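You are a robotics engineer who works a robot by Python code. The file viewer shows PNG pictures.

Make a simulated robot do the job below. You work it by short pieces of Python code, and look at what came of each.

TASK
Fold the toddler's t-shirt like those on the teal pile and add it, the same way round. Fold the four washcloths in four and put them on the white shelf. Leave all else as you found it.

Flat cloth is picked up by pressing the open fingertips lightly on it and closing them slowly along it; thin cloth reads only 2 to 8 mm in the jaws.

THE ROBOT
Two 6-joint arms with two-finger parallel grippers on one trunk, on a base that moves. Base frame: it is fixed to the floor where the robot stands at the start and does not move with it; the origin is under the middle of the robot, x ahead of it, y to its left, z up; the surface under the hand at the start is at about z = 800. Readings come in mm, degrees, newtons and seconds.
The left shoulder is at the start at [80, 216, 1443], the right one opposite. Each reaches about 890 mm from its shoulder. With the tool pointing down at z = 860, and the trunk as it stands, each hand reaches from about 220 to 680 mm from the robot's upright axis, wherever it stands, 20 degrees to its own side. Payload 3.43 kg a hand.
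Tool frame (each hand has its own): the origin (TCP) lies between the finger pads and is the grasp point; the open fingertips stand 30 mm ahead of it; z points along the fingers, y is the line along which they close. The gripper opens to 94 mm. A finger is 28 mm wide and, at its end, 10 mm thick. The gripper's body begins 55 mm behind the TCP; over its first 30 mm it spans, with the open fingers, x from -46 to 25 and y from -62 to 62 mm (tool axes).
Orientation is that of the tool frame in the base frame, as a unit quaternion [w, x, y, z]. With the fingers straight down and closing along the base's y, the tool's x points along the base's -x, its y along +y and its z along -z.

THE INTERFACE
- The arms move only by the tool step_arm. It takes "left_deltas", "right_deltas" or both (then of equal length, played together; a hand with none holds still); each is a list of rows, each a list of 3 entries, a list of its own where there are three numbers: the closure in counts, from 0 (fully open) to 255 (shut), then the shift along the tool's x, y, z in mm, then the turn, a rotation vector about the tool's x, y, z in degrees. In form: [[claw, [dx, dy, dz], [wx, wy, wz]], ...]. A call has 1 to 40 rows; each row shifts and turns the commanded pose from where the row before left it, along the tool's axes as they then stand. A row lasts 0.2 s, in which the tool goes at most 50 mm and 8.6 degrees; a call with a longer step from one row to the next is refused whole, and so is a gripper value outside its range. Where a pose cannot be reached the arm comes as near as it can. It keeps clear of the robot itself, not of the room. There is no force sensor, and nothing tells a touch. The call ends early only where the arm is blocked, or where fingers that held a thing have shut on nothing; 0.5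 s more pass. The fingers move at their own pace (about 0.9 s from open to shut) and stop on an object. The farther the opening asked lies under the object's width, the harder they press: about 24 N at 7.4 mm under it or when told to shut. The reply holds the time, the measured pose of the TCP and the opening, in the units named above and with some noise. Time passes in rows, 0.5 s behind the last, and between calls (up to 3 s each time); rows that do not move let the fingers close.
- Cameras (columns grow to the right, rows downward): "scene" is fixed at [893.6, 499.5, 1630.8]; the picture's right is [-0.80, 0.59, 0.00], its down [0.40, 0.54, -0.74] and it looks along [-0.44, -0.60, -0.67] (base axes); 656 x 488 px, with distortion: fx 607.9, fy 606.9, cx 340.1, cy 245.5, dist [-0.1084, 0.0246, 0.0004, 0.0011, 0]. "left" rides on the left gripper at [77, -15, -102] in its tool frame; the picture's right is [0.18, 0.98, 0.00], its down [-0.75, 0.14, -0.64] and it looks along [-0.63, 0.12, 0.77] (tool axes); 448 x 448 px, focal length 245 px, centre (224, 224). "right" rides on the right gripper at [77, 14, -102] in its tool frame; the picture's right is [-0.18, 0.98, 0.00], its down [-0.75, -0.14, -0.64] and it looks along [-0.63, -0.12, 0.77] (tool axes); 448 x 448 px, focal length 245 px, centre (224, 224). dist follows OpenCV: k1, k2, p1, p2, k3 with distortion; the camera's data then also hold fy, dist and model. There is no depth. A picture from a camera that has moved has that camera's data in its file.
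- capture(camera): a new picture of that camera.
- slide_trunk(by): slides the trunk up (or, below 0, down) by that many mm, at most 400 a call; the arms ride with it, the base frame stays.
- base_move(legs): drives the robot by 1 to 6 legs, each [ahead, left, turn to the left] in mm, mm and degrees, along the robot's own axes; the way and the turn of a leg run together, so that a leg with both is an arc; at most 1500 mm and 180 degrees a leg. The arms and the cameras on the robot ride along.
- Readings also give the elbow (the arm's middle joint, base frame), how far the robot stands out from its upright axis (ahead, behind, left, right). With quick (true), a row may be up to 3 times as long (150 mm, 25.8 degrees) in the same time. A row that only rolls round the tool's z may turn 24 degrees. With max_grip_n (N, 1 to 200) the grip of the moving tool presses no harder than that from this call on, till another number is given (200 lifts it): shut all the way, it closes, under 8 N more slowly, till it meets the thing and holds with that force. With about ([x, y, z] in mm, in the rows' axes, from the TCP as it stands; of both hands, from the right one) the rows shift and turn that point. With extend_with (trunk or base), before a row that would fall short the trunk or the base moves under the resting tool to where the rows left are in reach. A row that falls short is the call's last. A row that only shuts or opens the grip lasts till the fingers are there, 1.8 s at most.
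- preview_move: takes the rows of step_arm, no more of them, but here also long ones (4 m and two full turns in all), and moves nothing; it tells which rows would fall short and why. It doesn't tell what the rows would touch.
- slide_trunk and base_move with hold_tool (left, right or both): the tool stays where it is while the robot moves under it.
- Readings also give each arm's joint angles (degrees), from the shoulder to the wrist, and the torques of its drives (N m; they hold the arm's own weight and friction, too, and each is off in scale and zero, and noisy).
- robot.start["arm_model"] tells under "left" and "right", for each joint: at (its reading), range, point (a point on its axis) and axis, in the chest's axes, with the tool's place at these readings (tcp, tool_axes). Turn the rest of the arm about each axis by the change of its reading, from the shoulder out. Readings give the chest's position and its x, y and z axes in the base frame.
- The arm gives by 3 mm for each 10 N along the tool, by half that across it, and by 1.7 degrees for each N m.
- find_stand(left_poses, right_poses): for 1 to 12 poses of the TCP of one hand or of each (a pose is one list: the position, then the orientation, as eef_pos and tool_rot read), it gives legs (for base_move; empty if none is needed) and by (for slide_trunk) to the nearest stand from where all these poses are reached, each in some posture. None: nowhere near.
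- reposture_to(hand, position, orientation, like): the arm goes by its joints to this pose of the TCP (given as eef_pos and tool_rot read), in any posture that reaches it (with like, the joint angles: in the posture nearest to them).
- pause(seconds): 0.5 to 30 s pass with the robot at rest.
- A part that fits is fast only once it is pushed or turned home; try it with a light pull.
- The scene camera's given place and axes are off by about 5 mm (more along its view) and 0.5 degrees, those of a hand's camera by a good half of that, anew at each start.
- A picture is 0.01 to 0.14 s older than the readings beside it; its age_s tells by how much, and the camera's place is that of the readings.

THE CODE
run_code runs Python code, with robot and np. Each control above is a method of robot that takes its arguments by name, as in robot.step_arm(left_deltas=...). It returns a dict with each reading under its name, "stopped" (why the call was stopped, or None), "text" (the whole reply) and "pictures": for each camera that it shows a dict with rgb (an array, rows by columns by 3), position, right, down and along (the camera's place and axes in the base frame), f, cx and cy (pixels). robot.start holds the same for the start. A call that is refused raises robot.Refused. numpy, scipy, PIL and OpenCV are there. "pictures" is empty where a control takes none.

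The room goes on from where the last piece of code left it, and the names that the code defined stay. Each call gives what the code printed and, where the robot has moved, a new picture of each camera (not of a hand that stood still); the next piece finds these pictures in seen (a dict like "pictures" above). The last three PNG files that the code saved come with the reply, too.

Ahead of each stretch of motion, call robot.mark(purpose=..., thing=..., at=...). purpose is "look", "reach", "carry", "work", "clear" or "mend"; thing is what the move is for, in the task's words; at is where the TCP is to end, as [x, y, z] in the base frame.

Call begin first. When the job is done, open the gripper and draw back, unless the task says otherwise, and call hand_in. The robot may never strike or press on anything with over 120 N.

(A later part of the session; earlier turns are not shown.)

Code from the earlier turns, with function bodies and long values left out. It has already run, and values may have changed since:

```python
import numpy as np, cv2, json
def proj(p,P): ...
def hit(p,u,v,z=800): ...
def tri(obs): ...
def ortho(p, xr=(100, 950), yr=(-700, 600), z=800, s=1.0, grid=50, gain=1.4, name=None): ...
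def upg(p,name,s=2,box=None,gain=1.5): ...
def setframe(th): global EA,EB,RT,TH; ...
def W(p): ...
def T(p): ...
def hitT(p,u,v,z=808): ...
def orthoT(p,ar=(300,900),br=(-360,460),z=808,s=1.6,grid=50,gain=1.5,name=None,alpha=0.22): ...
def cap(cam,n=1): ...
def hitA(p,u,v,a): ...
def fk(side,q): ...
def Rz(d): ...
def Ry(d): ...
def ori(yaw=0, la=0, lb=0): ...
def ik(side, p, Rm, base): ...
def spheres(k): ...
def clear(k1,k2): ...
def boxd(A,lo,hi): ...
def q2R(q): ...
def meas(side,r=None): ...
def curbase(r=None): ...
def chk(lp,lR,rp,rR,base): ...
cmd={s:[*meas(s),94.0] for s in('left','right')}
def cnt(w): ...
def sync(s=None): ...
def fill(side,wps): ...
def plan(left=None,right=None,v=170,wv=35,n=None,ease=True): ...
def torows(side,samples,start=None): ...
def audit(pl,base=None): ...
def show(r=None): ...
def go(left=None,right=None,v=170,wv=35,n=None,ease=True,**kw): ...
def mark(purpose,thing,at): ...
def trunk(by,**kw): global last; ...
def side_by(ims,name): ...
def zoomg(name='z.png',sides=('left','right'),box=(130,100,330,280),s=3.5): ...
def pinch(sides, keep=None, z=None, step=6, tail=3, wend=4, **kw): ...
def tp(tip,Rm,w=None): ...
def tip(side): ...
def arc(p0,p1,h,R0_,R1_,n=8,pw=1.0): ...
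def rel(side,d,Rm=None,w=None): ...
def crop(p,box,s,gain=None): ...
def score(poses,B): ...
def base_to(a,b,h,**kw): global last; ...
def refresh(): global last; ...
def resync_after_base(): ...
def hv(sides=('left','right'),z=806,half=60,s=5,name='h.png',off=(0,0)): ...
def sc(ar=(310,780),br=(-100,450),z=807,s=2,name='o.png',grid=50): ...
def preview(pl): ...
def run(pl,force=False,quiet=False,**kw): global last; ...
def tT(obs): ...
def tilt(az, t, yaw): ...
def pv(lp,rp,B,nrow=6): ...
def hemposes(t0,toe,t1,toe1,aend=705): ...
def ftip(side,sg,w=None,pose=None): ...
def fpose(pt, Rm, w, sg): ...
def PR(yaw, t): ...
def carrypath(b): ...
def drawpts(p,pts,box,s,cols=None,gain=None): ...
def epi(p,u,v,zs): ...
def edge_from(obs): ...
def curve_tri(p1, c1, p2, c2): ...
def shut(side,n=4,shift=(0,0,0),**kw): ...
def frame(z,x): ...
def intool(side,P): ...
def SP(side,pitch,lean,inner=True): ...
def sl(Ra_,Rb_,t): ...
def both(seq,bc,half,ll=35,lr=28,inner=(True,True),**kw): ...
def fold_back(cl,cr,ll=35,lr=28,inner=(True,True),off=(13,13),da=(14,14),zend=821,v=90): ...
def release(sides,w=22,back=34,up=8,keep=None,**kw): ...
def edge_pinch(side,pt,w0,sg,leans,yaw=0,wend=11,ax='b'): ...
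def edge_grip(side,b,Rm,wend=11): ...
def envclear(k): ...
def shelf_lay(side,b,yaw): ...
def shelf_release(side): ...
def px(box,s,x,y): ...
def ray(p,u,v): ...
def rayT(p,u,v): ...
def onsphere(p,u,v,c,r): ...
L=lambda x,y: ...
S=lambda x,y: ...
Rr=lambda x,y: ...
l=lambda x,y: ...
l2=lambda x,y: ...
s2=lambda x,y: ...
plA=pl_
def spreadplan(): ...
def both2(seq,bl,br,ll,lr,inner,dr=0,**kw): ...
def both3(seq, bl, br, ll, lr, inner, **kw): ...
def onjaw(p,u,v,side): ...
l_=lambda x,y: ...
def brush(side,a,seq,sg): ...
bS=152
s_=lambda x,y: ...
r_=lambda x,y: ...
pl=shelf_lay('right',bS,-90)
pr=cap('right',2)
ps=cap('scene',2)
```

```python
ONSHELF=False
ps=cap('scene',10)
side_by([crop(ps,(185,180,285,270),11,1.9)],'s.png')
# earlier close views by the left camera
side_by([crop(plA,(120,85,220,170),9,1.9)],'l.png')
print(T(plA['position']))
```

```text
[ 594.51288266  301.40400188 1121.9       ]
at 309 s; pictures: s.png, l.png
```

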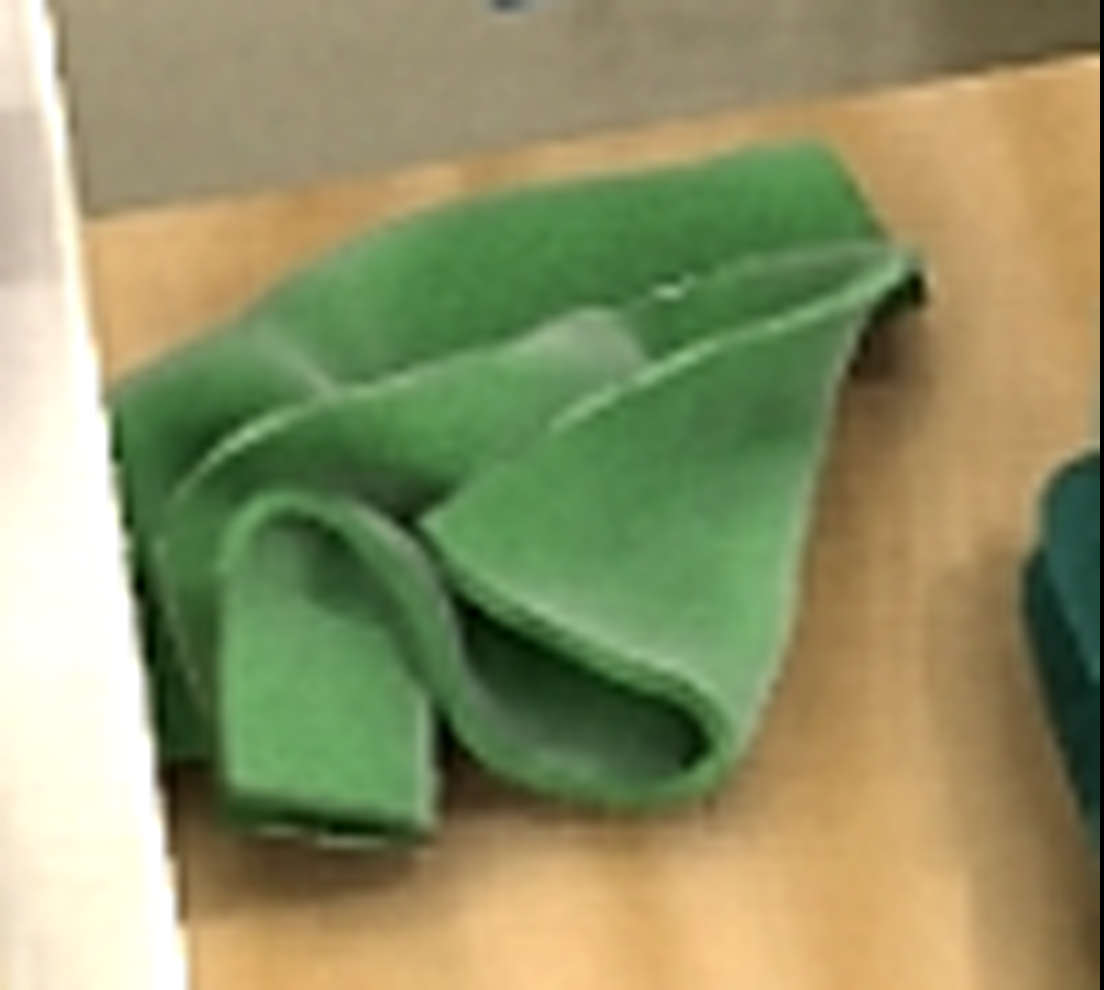

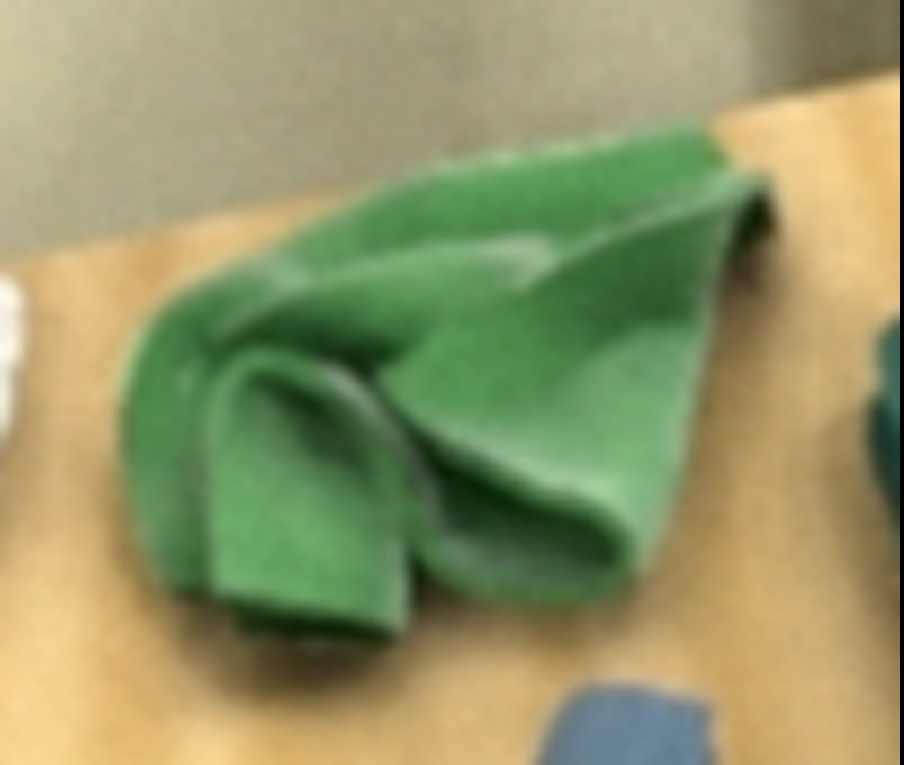

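```python
S=lambda x,y:(ps,185+x/11,180+y/11); L=lambda x,y:(plA,120+x/9,85+y/9)
print('G1',tT([S(425,522),L(378,375)]))
print('G2',tT([S(225,797),L(215,592)]))
print('G2b',tT([S(430,825),L(400,632)]))
print('arch',tT([S(290,497),L(265,352)]))
print('loop',tT([S(725,740),L(632,550)]))
print('tipR',tT([S(920,262),L(768,182)]))
psG=ps
B=curbase()
for t,Rm in [((590,-40,930),ori(0,-15,42)),((645,-125,825),ori(0,-15,48)),((645,-125,825),ori(0,-20,55))]:
    print(chk(cmd['left'][0],cmd['left'][1],tp(t,Rm)[0],Rm,B)[::2])
```

```text
G1 (array([ 635.1, -209. ,  812. ]), [[-0.6, 0.5], [0.5, -0.5]])
G2 (array([ 679.7, -139.8,  811.9]), [[-0.4, 0.8], [0.4, -0.8]])
G2b (array([ 645. , -163.8,  773.5]), [[-0.8, 1.4], [0.7, -1.3]])
arch (array([ 659. , -206.9,  825.2]), [[-0.5, 0.5], [0.4, -0.5]])
loop (array([ 584.7, -196.8,  755.3]), [[-0.6, 0.4], [0.5, -0.4]])
tipR (array([ 525. , -288.5,  793.8]), [[0.2, 0.0], [-0.1, 0.0]])
(array([ 23.,  27., 327.,  66.,  90.]), array([-11.,  28.,   0.,  68., -44., -88.,   9.]))
(array([ 23., -15., 334.,  66.,  14.]), array([ -3.,  47.,   0.,  13., -59., -61.,  34.]))
(array([ 23., -18., 333.,  66.,  -7.]), array([ -5.,  45.,   0.,  13., -69., -62.,  43.]))
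at 309 s; pictures: none, as the robot has not moved
```

```python
B=curbase(); B4=(B[0],B[1],B[2],B[3]-90)
RG=ori(0,-16,42)
lp=cmd['left'][0]-np.array([0,0,90.])
for t,Rm in [((610,-65,900),RG),((660,-140,825),ori(0,-16,48)),((660,-140,825),ori(0,-20,55))]:
    print(chk(lp,cmd['left'][1],tp(t,Rm)[0],Rm,B4)[::2])
Rr0=cmd['right'][1]
pl=plan(right=[tp((590,110,1160),sl(Rr0,RG,0.25),36),tp((590,10,1060),sl(Rr0,RG,0.7),36),tp((610,-65,990),RG,36)],v=190,wv=42)
mark('reach','green washcloth',tp((655,-135,825),RG)[0])
run(pl)
trunk(-90)
pr=cap('right',4)
side_by([crop(pr,(0,0,448,280),2.6,1.4)],'r.png')
```

```text
(array([ 23.,  24., 330.,  63.,  84.]), array([ -8.,  31.,   0.,  74., -43., -91.,   1.]))
(array([ 23.,   5., 335.,  63.,  21.]), array([ -1.,  44.,   0.,  34., -52., -69.,  17.]))
(array([ 23.,   3., 334.,  63.,   7.]), array([ -3.,  44.,   0.,  29., -63., -67.,  27.]))
audit (array([ 23.,  12., 315.,  66.,  52.]), array([0, 9, 0, 0, 0]), 17)
left [327.5 507.7 900.2] err [ 0.8  0.1 -1. ] ang 0.2 w 28.8 tq [-0.11, 5.85, -0.4, 7.85, 0.34, 0.19, -0.06]
right [ 604.   -45.  1010.3] err [ 1.5  0.2 -0.9] ang 0.2 w 36.3 tq [0.32, 11.93, -0.2, 8.35, -0.59, 0.44, -0.02]
base [ -56.9  233.7    0.1 1404.2] stopped None t 312.3
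left [327.2 508.  811.1] err [0.5 0.4 0.2] ang 0.2 w 28.8 tq [-0.82, 4.94, 0.06, 8.09, 0.33, 0.23, -0.09]
right [603.3 -44.7 921.7] err [0.9 0.4 0.8] ang 0.2 w 36.3 tq [0.15, 11.95, -0.28, 7.6, -0.55, 0.47, 0.03]
base [ -57.3  233.6    0.1 1313.9] stopped None t 313.9
at 314 s; pictures: scene, right, left, r.png
```

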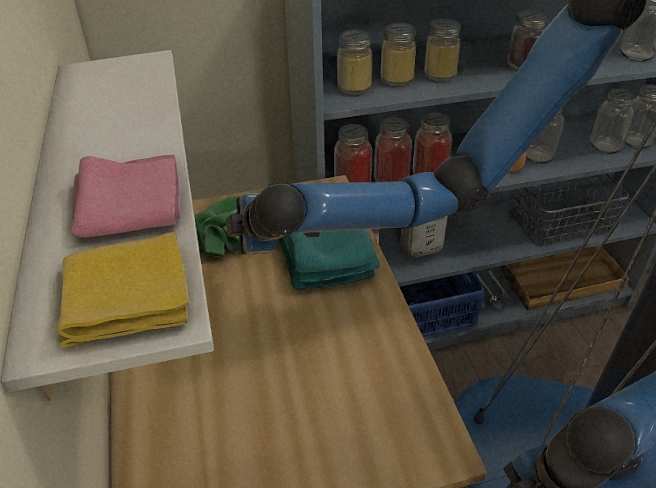

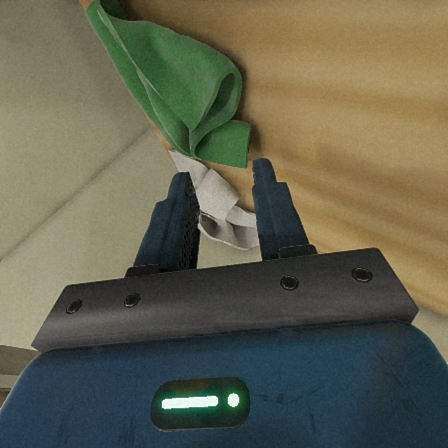

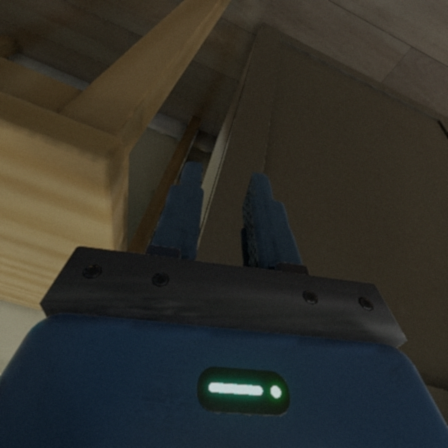

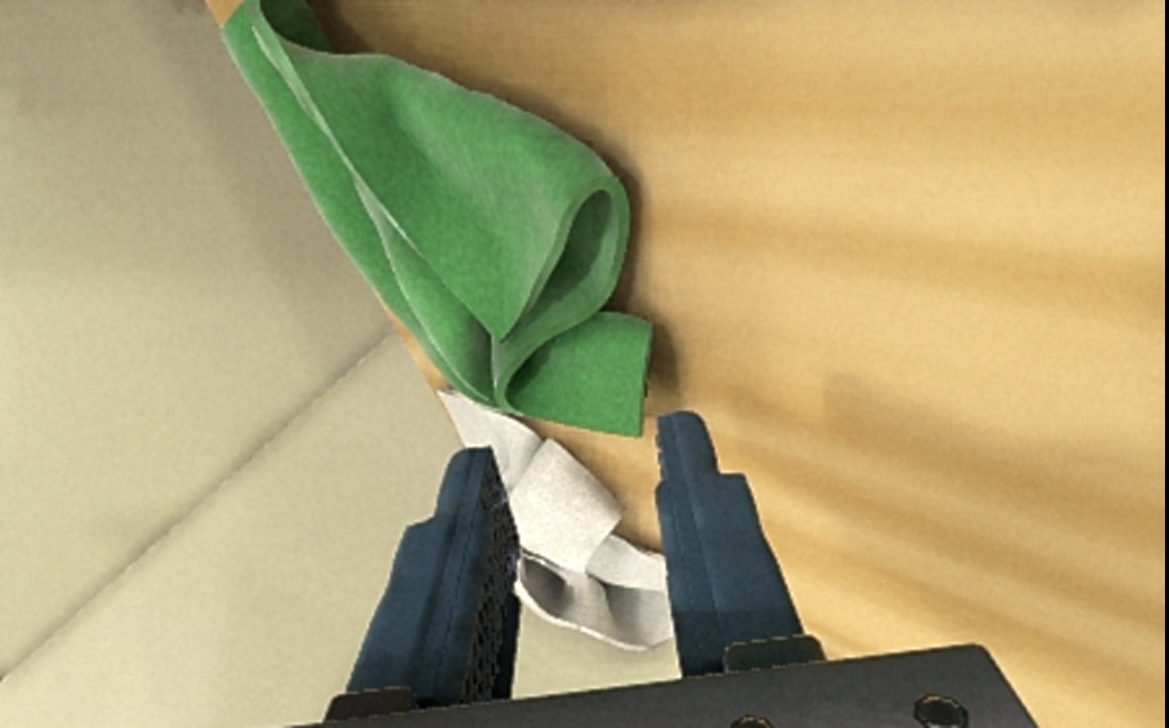

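```python
pr=cap('right',5); prG=pr
side_by([crop(pr,(150,40,270,180),7.5,1.7)],'r.png')
S=lambda x,y:(psG,185+x/11,180+y/11); Rr=lambda x,y:(pr,x/2.6,y/2.6)
print('G1',tT([S(425,522),Rr(498,338)]))
print('G2',tT([S(225,797),Rr(641,436)]))
print('G2b',tT([S(430,825),Rr(651,324)]))
print('arch',tT([S(290,497),Rr(497,385)]))
print('loop',tT([S(725,740),Rr(612,182)]))
```

```text
G1 (array([ 635. , -165.1,  844.9]), [[-0.0, 1.6], [-3.2, 0.7]])
G2 (array([ 677.8, -114.8,  833.3]), [[0.2, 0.9], [-1.6, 0.6]])
G2b (array([ 642.6, -117.5,  813.6]), [[0.6, 1.7], [-3.4, 1.8]])
arch (array([ 658.3, -176. ,  847.4]), [[-0.1, 1.5], [-2.8, 0.5]])
loop (array([ 588. , -111.4,  825.4]), [[0.9, 2.3], [-5.7, 3.7]])
at 314 s; pictures: r.png
```

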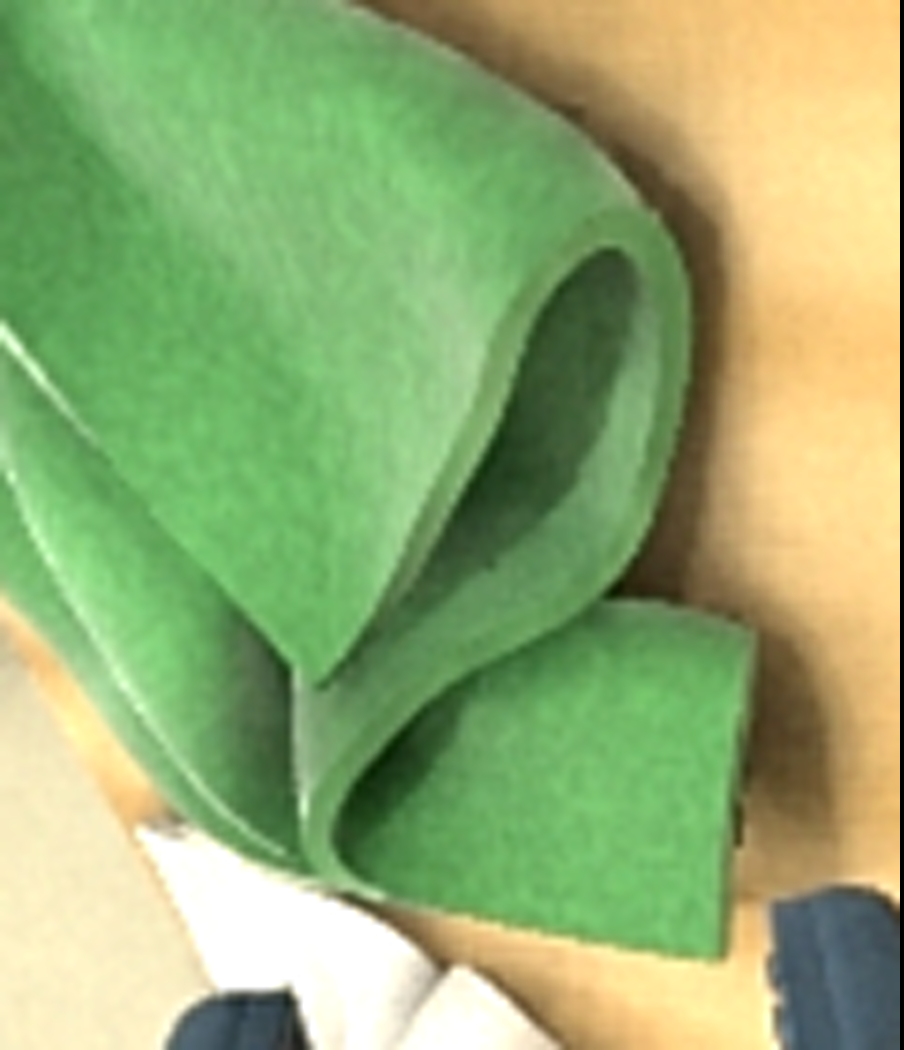

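```python
Rg=frame((0.2,-0.75,-0.63),(-0.95,0,-0.27))
print(np.round(Rg,2).T)
sgl=-1 if Rg[2,1]>0 else 1
print('lower sg',sgl)
B=curbase()
fin=fpose((669,-130,816),Rg,38,sgl); pre=fpose((668,-98,818),Rg,38,sgl)
for p in (pre,fin): print(chk(cmd['left'][0],cmd['left'][1],p[0],p[1],B)[::2])
k=ik('right',fin[0],Rg,B); print({kk:(np.round(v) if hasattr(v,'shape') else v) for kk,v in k.items()})
# lowest points of body and camera
for nm,q in [('body',(25,62*sgl,-55)),('body',(-46,62*sgl,-55)),('cam',(97,14,-102)),('cam',(90,14+20*sgl,-90))]: print(nm,np.round(fin[0]+Rg@np.array(q)))
```

```text
[[-0.96 -0.02 -0.29]
 [ 0.21  0.66 -0.72]
 [ 0.2  -0.75 -0.63]]
lower sg 1
(array([ 23.,  -0., 333.,  63.,  31.]), array([ -4.,  52.,   0.,  18., -54., -70.,  31.]))
(array([ 23.,  -0., 335.,  63.,  31.]), array([ -1.,  53.,   0.,  16., -55., -67.,  30.]))
{'q': array([ -1.,  53.,   0.,  16., -55., -67.,  30.]), 'sh': array([  23.,   18., 1314.]), 'el': array([ 334.,   26., 1125.]), 'wr': array([618.,  34., 978.]), 'p': array([ 659., -120.,  849.]), 'R': array([[-1.,  0.,  0.],
       [-0.,  1., -1.],
       [-0., -1., -1.]]), 'D': np.float64(684.0), 'marg': np.float64(-0.0), 'fa': array([ 416.,   28., 1054.])}
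body [637. -38. 831.]
body [705. -37. 852.]
cam [549. -36. 875.]
cam [562. -31. 855.]
at 314 s; pictures: none, as the robot has not moved
```

```python
pre_up=(pre[0]+np.array([0,0,35.]),Rg,38)
go(right=[pre_up],v=110)
trunk(-35)
pr=cap('right',4)
pts=[np.array(p,float) for p in [(677.8,-114.8,833.3),(642.6,-117.5,813.6),(658.3,-176,847.4),(635,-165,845)]]
side_by([drawpts(pr,pts,(130,60,320,260),5,gain=1.6)],'r.png')
for p in pts: print(intool('right',p))
```

```text
audit (array([ 23.,   8., 331.,  63.,  57.]), array([0, 4, 0, 0, 4]), 5)
left [327.3 508.  810.4] err [ 0.6  0.4 -0.5] ang 0.2 w 28.8 tq [-0.04, 5.48, -0.34, 7.93, 0.31, 0.13, -0.08]
right [659.4 -87.  885. ] err [ 1.3  1.1 -0.6] ang 0.3 w 36.3 tq [0.58, 14.07, -0.22, 8.21, -0.6, 0.11, -0.03]
base [ -56.7  233.6    0.1 1313.9] stopped None t 315.3
left [327.1 508.  776.4] err [0.4 0.4 0.4] ang 0.2 w 28.8 tq [-0.49, 4.71, -0.41, 7.45, 0.32, 0.23, -0.04]
right [659.1 -87.  851. ] err [1.  1.  0.3] ang 0.4 w 36.3 tq [0.13, 14.27, -0.09, 7.36, -0.69, 0.14, 0.02]
base [ -57.5  233.6    0.1 1279. ] stopped None t 316.4
[-13.5  -1.1   5. ]
[25.9  4.1 12.4]
[  2.1 -55.7  38.1]
[ 24.9 -51.5  26.7]
at 316 s; pictures: scene, right, left, r.png
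```

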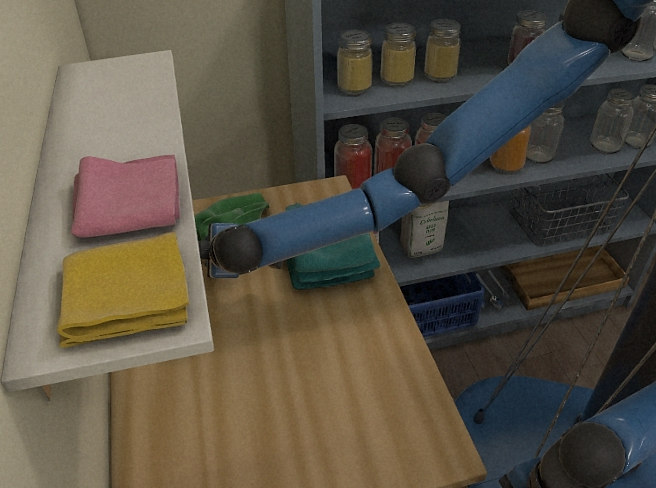

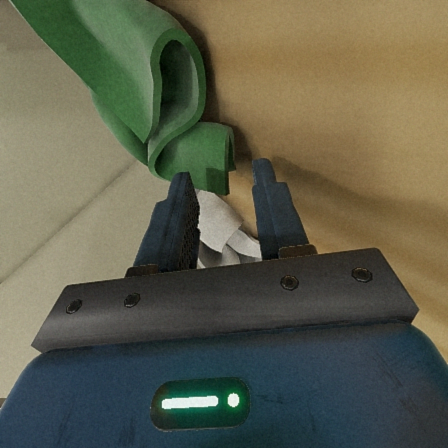

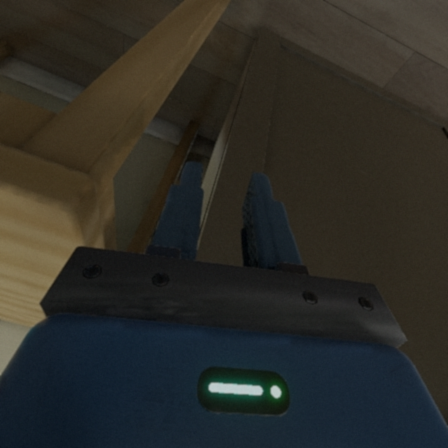

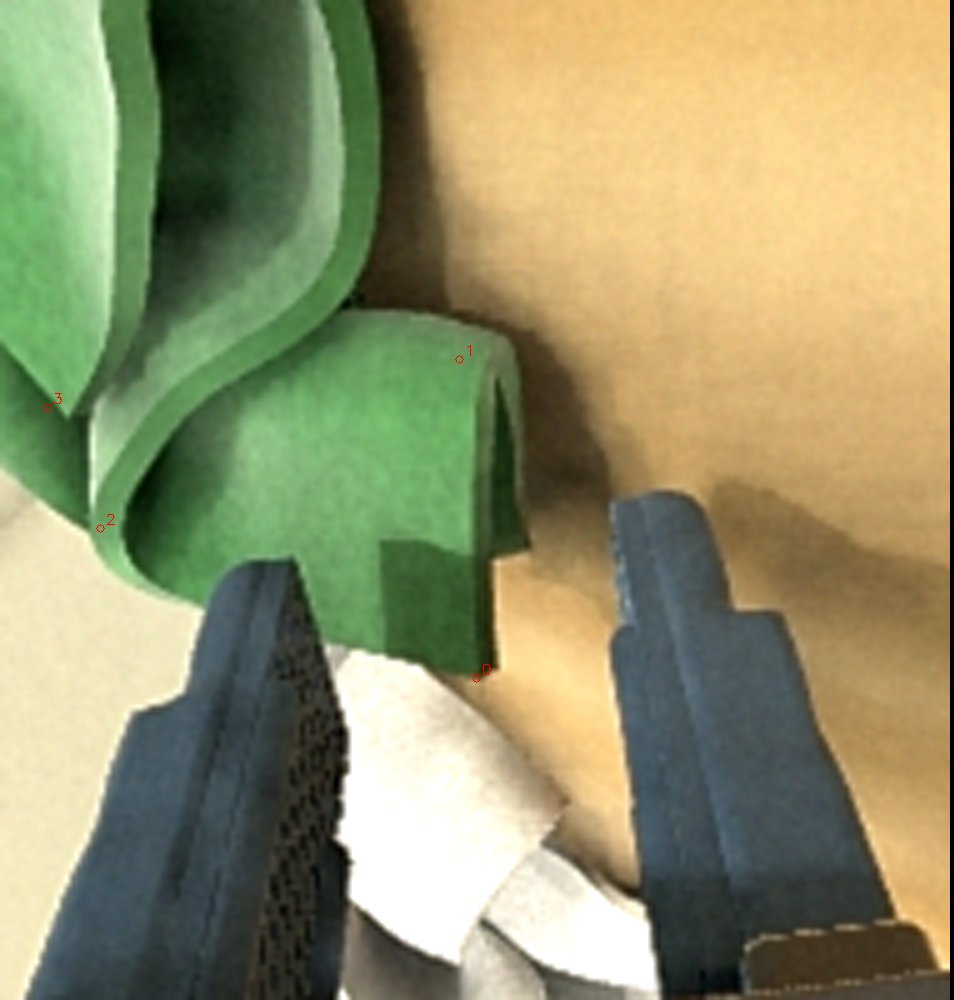

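```python
A=lambda x,y:(prG,150+x/7.5,40+y/7.5); C=lambda x,y:(pr,130+x/5,60+y/5); S=lambda x,y:(psG,185+x/11,180+y/11)
for nm,o in [('G2',[A(722,958),C(476,676)]),('low',[A(741,843),C(528,548)]),('G2b',[A(753,632),C(500,335)]),('G1',[A(320,685),C(68,417)])]:
    P,e=tT(o); print(nm,P,e,intool('right',P))
print(hitT(pr,*C(528,548)[1:],802), hitT(pr,*C(520,420)[1:],802))
print(ftip('right',1),ftip('right',-1))
```

```text
G2 [ 673.8 -111.   834.9] [[-0.1, -0.2], [0.1, 0.3]] [-10.2  -0.5   0.3]
low [ 678.1 -125.5  811.4] [[-0.0, -0.1], [0.1, 0.2]] [-7.3  7.7 26.9]
G2b [ 645.8 -119.6  805.9] [[0.0, -0.4], [0.0, 0.6]] [25.1  9.  19.5]
G1 [ 634.6 -158.4  845. ] [[0.0, 0.4], [-0.1, -0.6]] [ 25.2 -47.2  21.7]
[ 692.2038126  -141.26986745  802.        ] [ 663.44604358 -128.60939604  802.        ]
[668.  -98.  818.1] [ 660.20464661 -123.11836093  845.52809526]
at 316 s; pictures: none, as the robot has not moved
```

```python
rows=[fpose((669,-108,818),Rg,36,1),fpose((670,-119,818),Rg,34,1),fpose((670,-127,819),Rg,30,1),fpose((670,-130,821.5),Rg,24,1)]
run({'right':rows})
pr=cap('right',3)
side_by([crop(pr,(130,60,320,260),5,1.6)],'r.png')
```

```text
audit (array([ 23.,   7., 334.,  34.,  32.]), array([0, 3, 0, 0, 0]), 4)
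left [327.3 508.  775.3] err [ 0.6  0.4 -0.7] ang 0.2 w 28.8 tq [-0.08, 5.23, -0.37, 8.09, 0.36, 0.17, -0.06]
right [ 662.9 -114.8  848.5] err [ 1.4  0.6 -0.6] ang 0.4 w 24.4 tq [0.02, 14.24, -0.23, 8.08, -0.67, -0.07, -0.03]
base [ -57.1  233.6    0.1 1279. ] stopped None t 317.6
at 318 s; pictures: scene, right, r.png
```

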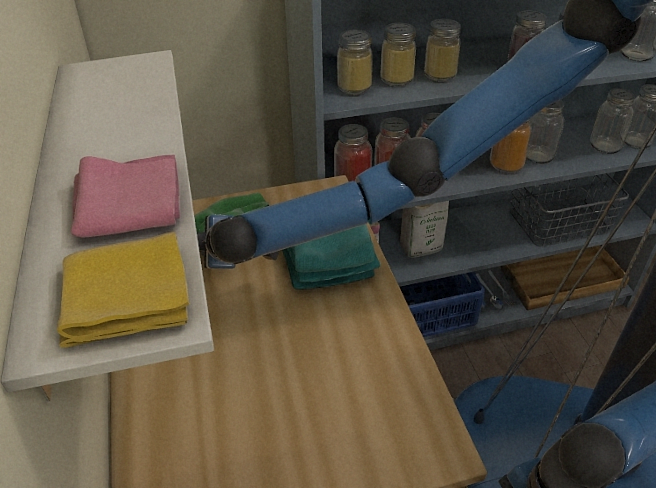

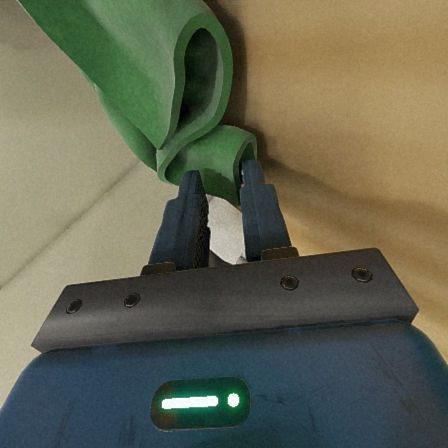

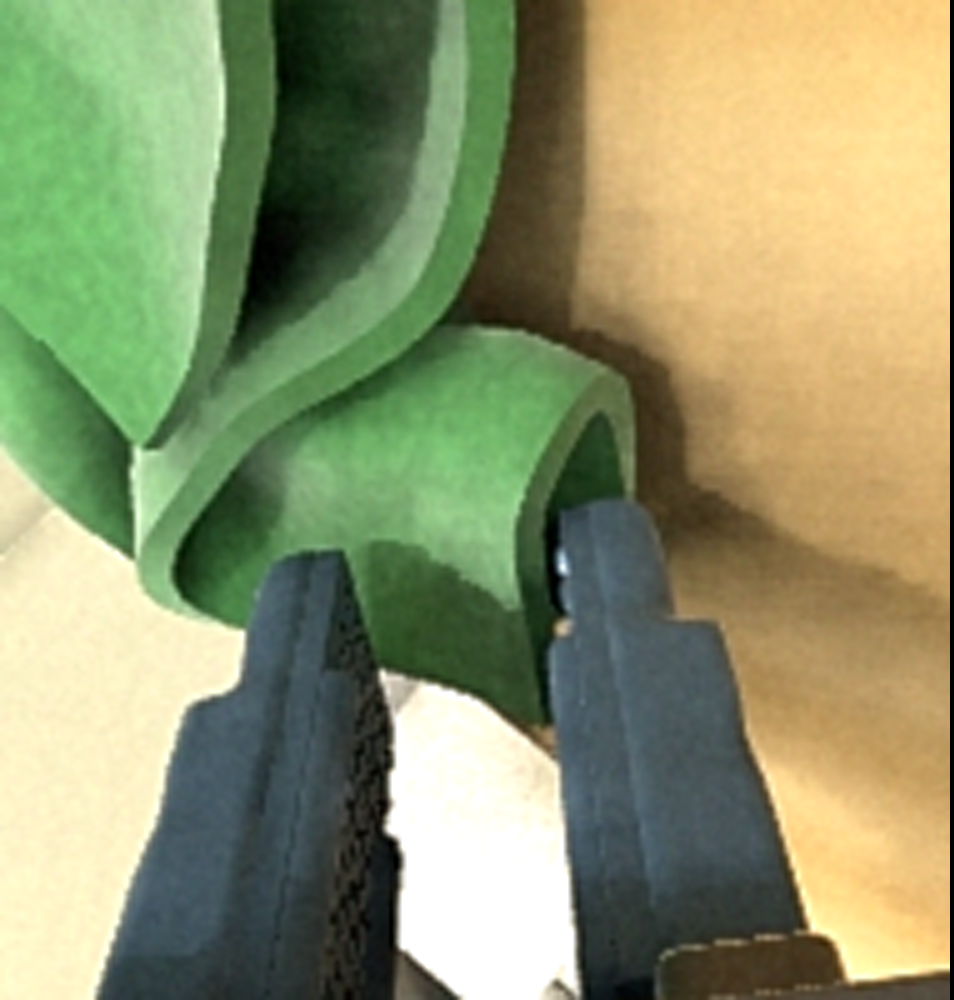

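```python
o,d=rayT(pr,238,204); t0=tip('right'); t=(10.5-(o-t0)@Rg[:,1])/(d@Rg[:,1]); print(intool('right',o+t*d))
run({'right':[fpose((670,-131.5,822.5),Rg,17,1),fpose((670,-132.5,823.5),Rg,10,1),fpose((670,-133,824),Rg,3,1)[:2]+(0,),fpose((670,-133,824),Rg,3,1)[:2]+(0,),fpose((670,-133,824),Rg,3,1)[:2]+(0,)]})
pr=cap('right',3)
side_by([crop(pr,(130,60,320,260),5,1.6)],'r.png')
```

```text
[ 28.1  10.5 -64.1]
audit (array([ 23.,   5., 335.,  34.,  32.]), array([0, 2, 2, 0, 2]), 5)
left [327.4 508.  775.2] err [ 0.7  0.4 -0.8] ang 0.2 w 28.8 tq [-0.28, 5.05, -0.14, 7.89, 0.24, 0.12, 0.03]
right [ 664.7 -111.   843.4] err [ 1.   0.5 -0.6] ang 0.4 w 3.4 tq [0.2, 14.43, -0.08, 7.99, -0.59, 0.0, -0.02]
base [ -57.1  233.6    0.1 1279. ] stopped None t 318.6
at 319 s; pictures: scene, right, r.png
```

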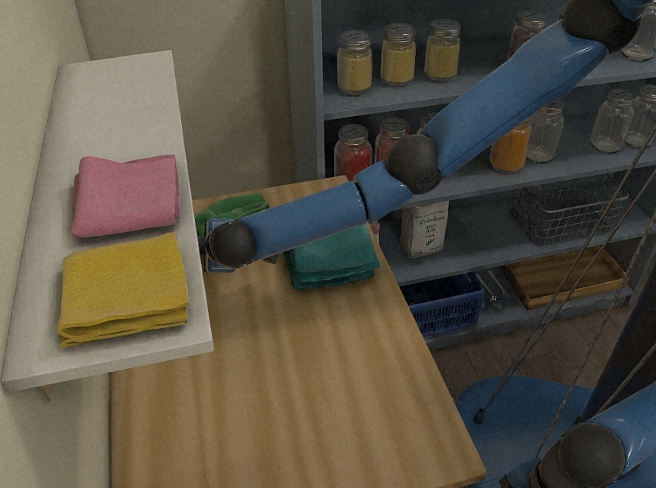

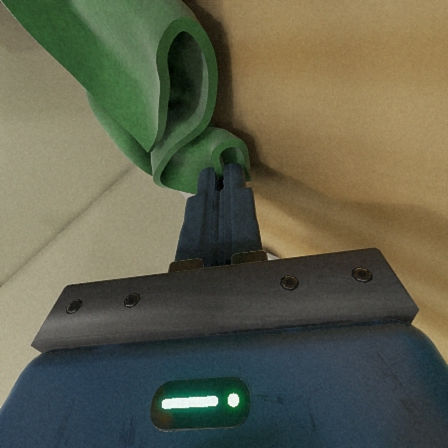

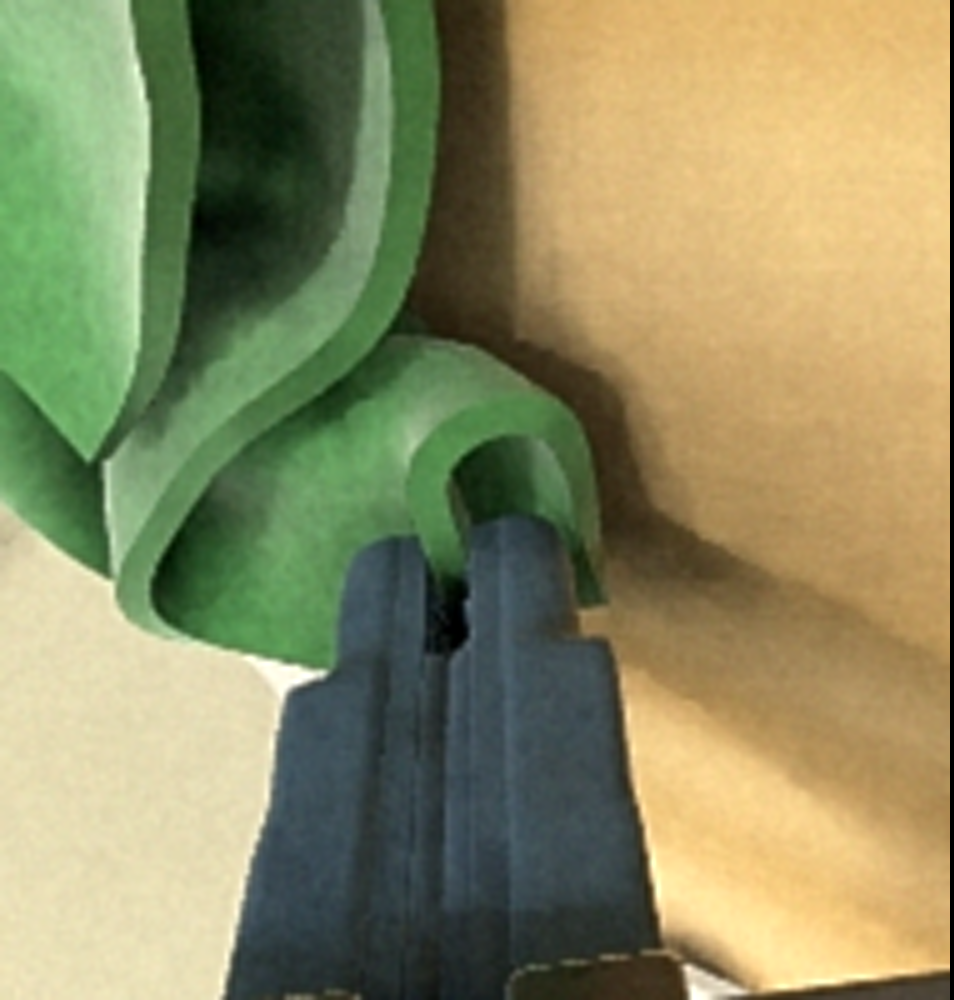

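```python
B=curbase(); B5=(B[0],B[1],B[2],B[3]+200)
Rr0=cmd['right'][1]
Ra=ori(25,-36,14); RH=ori(122,-37,-12)
rw=[tp((655,-100,870),sl(Rr0,Ra,0.25),0),tp((625,-20,925),sl(Rr0,Ra,0.65),0),tp((590,90,968),Ra,0)]
pl=plan(right=rw,v=160,wv=40)
print(audit(pl))
print(chk(cmd['left'][0]+np.array([0,0,200.]),cmd['left'][1],rw[-1][0]+np.array([0,0,200.]),Ra,B5))
RL=frame((0.35,-1,-0.2),(0,0,1))
print(chk(tp((425,345,1015),RL)[0],RL,tp((455,178,1168),RH)[0],RH,B5))
```

```text
(array([ 23.,  11., 319.,  34.,  33.]), array([0, 0, 9, 0, 0]), 10)
(array([ 23.,  16., 319.,  71.,  73.]), array([ 17., -15.,   0., 121.,   9., -92.,  -5.]), array([-16.,  25.,   0., 107., -23., -99., -19.]))
(array([ 26.,  12., 211.,  63., 208.]), array([ 19.,  -1.,   0.,  87.,  79., -89.,  86.]), array([ -21.,    8.,    0.,  134.,   -2., -103., -102.]))
at 319 s; pictures: none, as the robot has not moved
```

```python
mark('carry','green washcloth',tp((455,178,1168),RH)[0])
run(pl)
trunk(200)
Rl0=cmd['left'][1]
lw=[tp((365,430,1000),sl(Rl0,RL,0.5),34),tp((425,345,1015),RL,36)]
rw=[tp((520,150,1168),ori(72,-38,0),0),tp((455,178,1168),RH,0)]
run(plan(left=lw,right=rw,v=130,wv=38))
```

```text
audit (array([ 23.,  11., 319.,  34.,  33.]), array([0, 0, 9, 0, 0]), 10)
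left [327.3 508.  775.2] err [ 0.6  0.4 -0.8] ang 0.2 w 28.8 tq [0.14, 5.35, 0.31, 8.21, 0.36, 0.13, 0.0]
right [573.4  97.4 991.5] err [0.8 0.6 0.1] ang 0.3 w 3.2 tq [-0.02, 11.02, -0.19, 7.0, -0.31, 0.78, 0.04]
base [ -57.1  233.6    0.1 1279. ] stopped None t 321.1
left [327.5 507.  975. ] err [ 0.7 -0.5 -0.8] ang 0.2 w 28.8 tq [-0.7, 5.75, -0.04, 8.17, 0.3, 0.13, 0.08]
right [ 573.9   97.2 1190.5] err [ 1.4  0.4 -0.7] ang 0.3 w 3.2 tq [0.38, 11.11, -0.22, 7.8, -0.25, 0.77, -0.03]
base [ -56.8  233.7    0.1 1478.8] stopped None t 324.1
audit (array([ -0.,  12., 211.,  63.,  76.]), array([ 7, 17, 17, 17,  0]), 18)
left [ 415.1  372.8 1019.7] err [-0.2 -0.1 -0.9] ang 0.3 w 34.9 tq [0.04, 10.82, -0.25, 7.05, 1.84, -0.07, -0.03]
right [ 437.3  172.  1191.7] err [ 0.2 -0.2  0.4] ang 0.2 w 3.1 tq [0.05, 7.22, -0.18, 6.7, -0.05, 0.97, 0.03]
base [ -57.2  233.5    0.1 1478.9] stopped None t 328.2
at 328 s; pictures: scene, right, left
```

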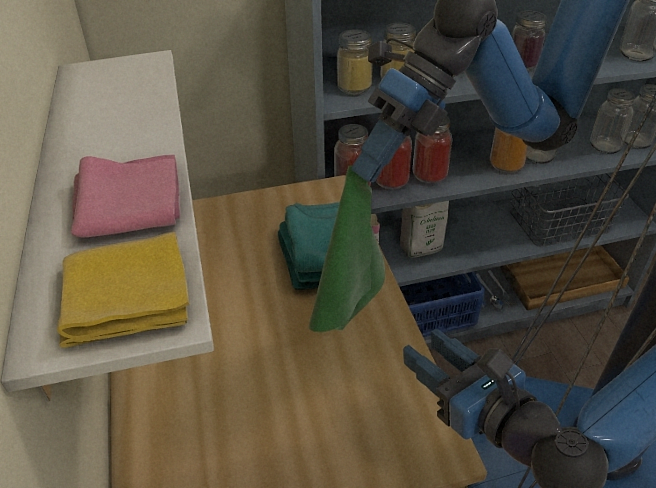

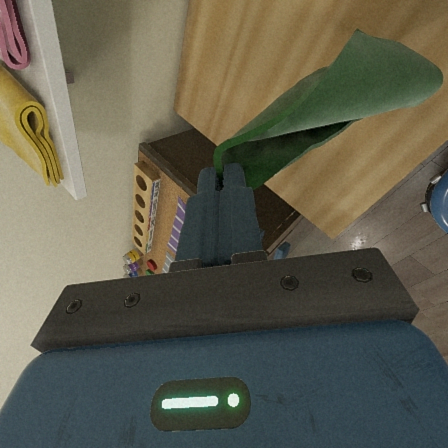

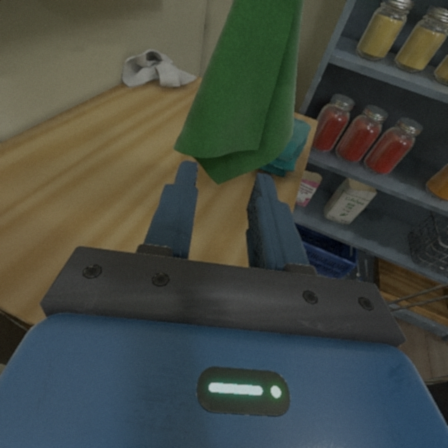

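```python
robot.pause(seconds=0.5) if False else None
pr=cap('right',1)
pr=cap('right',4); pl_=cap('left',4); ps=cap('scene',6)
side_by([crop(pr,(200,10,448,210),4.6,1.9)],'r.png')
side_by([crop(pl_,(160,0,320,200),5.2,2.2)],'l.png')
side_by([crop(ps,(295,160,400,345),5.5,2.2)],'s.png')
```

```text
at 331 s; pictures: r.png, l.png, s.png
```

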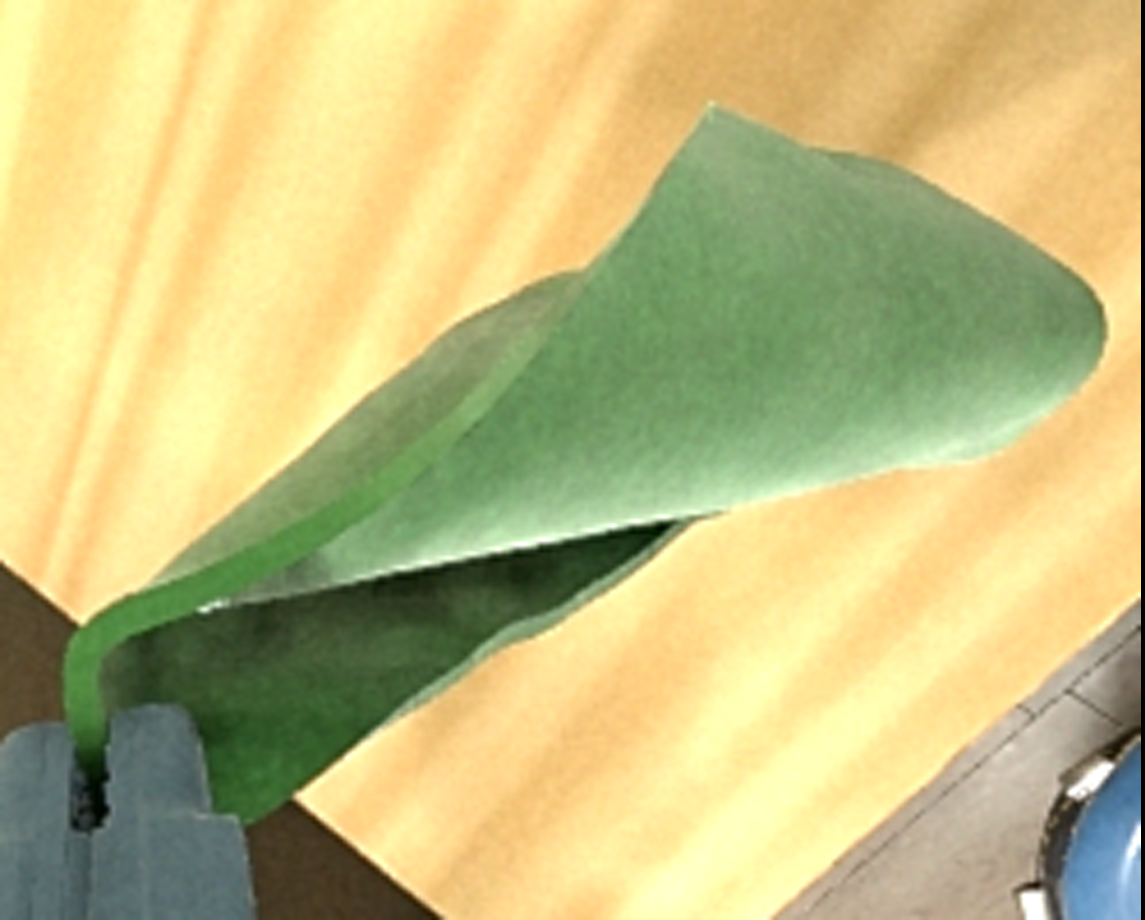

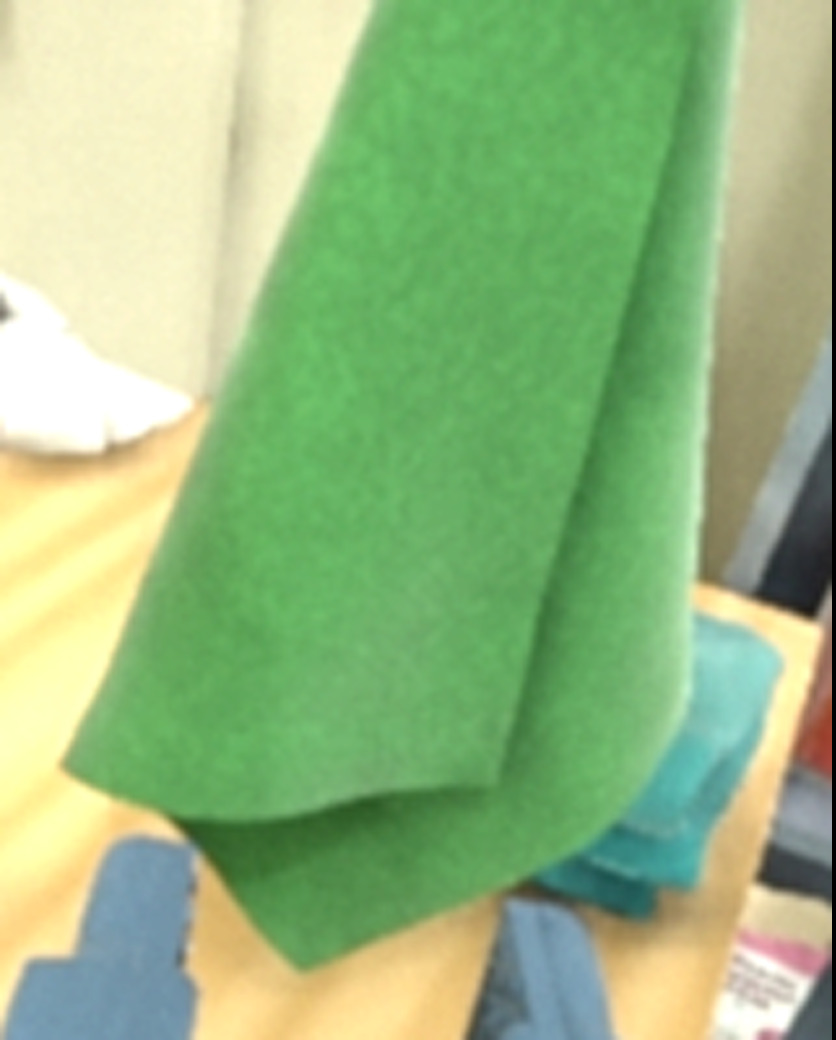

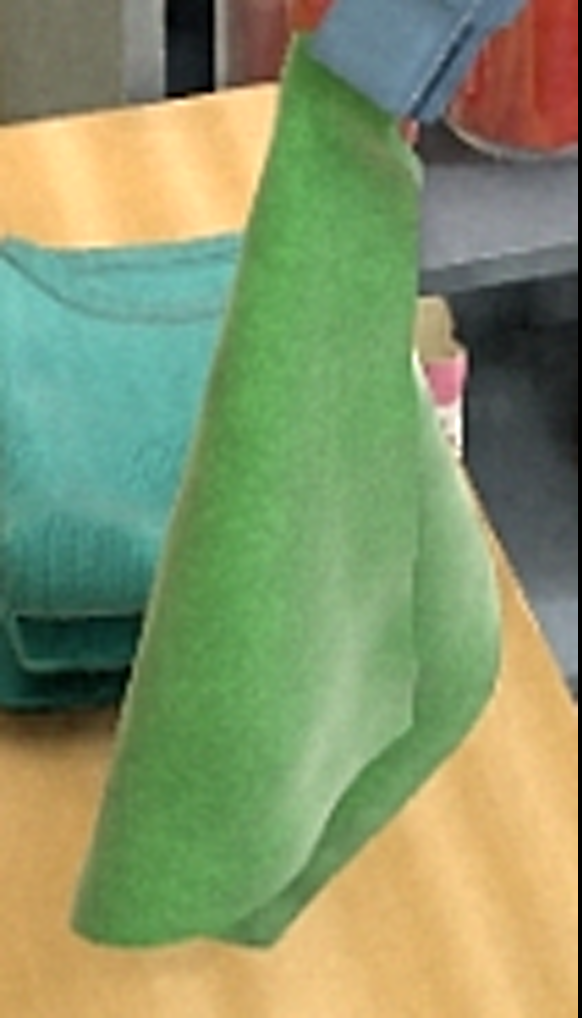

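```python
R2=ori(-70,-36,-14)
pl=plan(right=[tp((462,172,1168),ori(26,-37,-14),0),tp((470,168,1168),R2,0)],v=120,wv=42)
mark('work','green washcloth',tp((470,168,1168),R2)[0])
run(pl)
```

```text
audit (array([ 26.,  12., 211.,  63., 193.]), array([ 0,  2,  0,  0, 24]), 25)
left [ 415.2  373.  1019.9] err [-0.   0.2 -0.7] ang 0.1 w 34.9 tq [0.63, 10.53, -0.07, 7.97, 1.83, -0.13, -0.03]
right [ 453.2  161.3 1191.9] err [0.7 0.1 0.5] ang 0.2 w 3.1 tq [-0.1, 7.06, -0.15, 7.05, -0.02, 1.12, -0.01]
base [ -57.1  233.6    0.1 1478.9] stopped None t 336.6
at 337 s; pictures: scene, right
```

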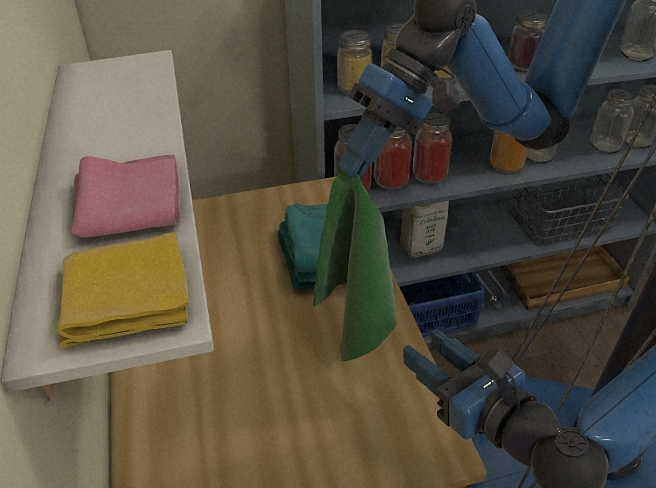

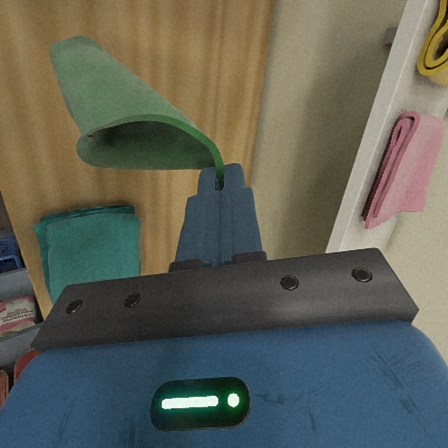

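```python
pr=cap('right',1)
pr=cap('right',4); pl_=cap('left',4); ps=cap('scene',6)
side_by([crop(pr,(20,30,260,240),4.4,1.7)],'r.png')
side_by([crop(pl_,(140,0,320,200),5.2,2.0)],'l.png')
side_by([crop(ps,(280,155,400,350),5.3,2.0)],'s.png')
```

```text
at 339 s; pictures: r.png, l.png, s.png
```

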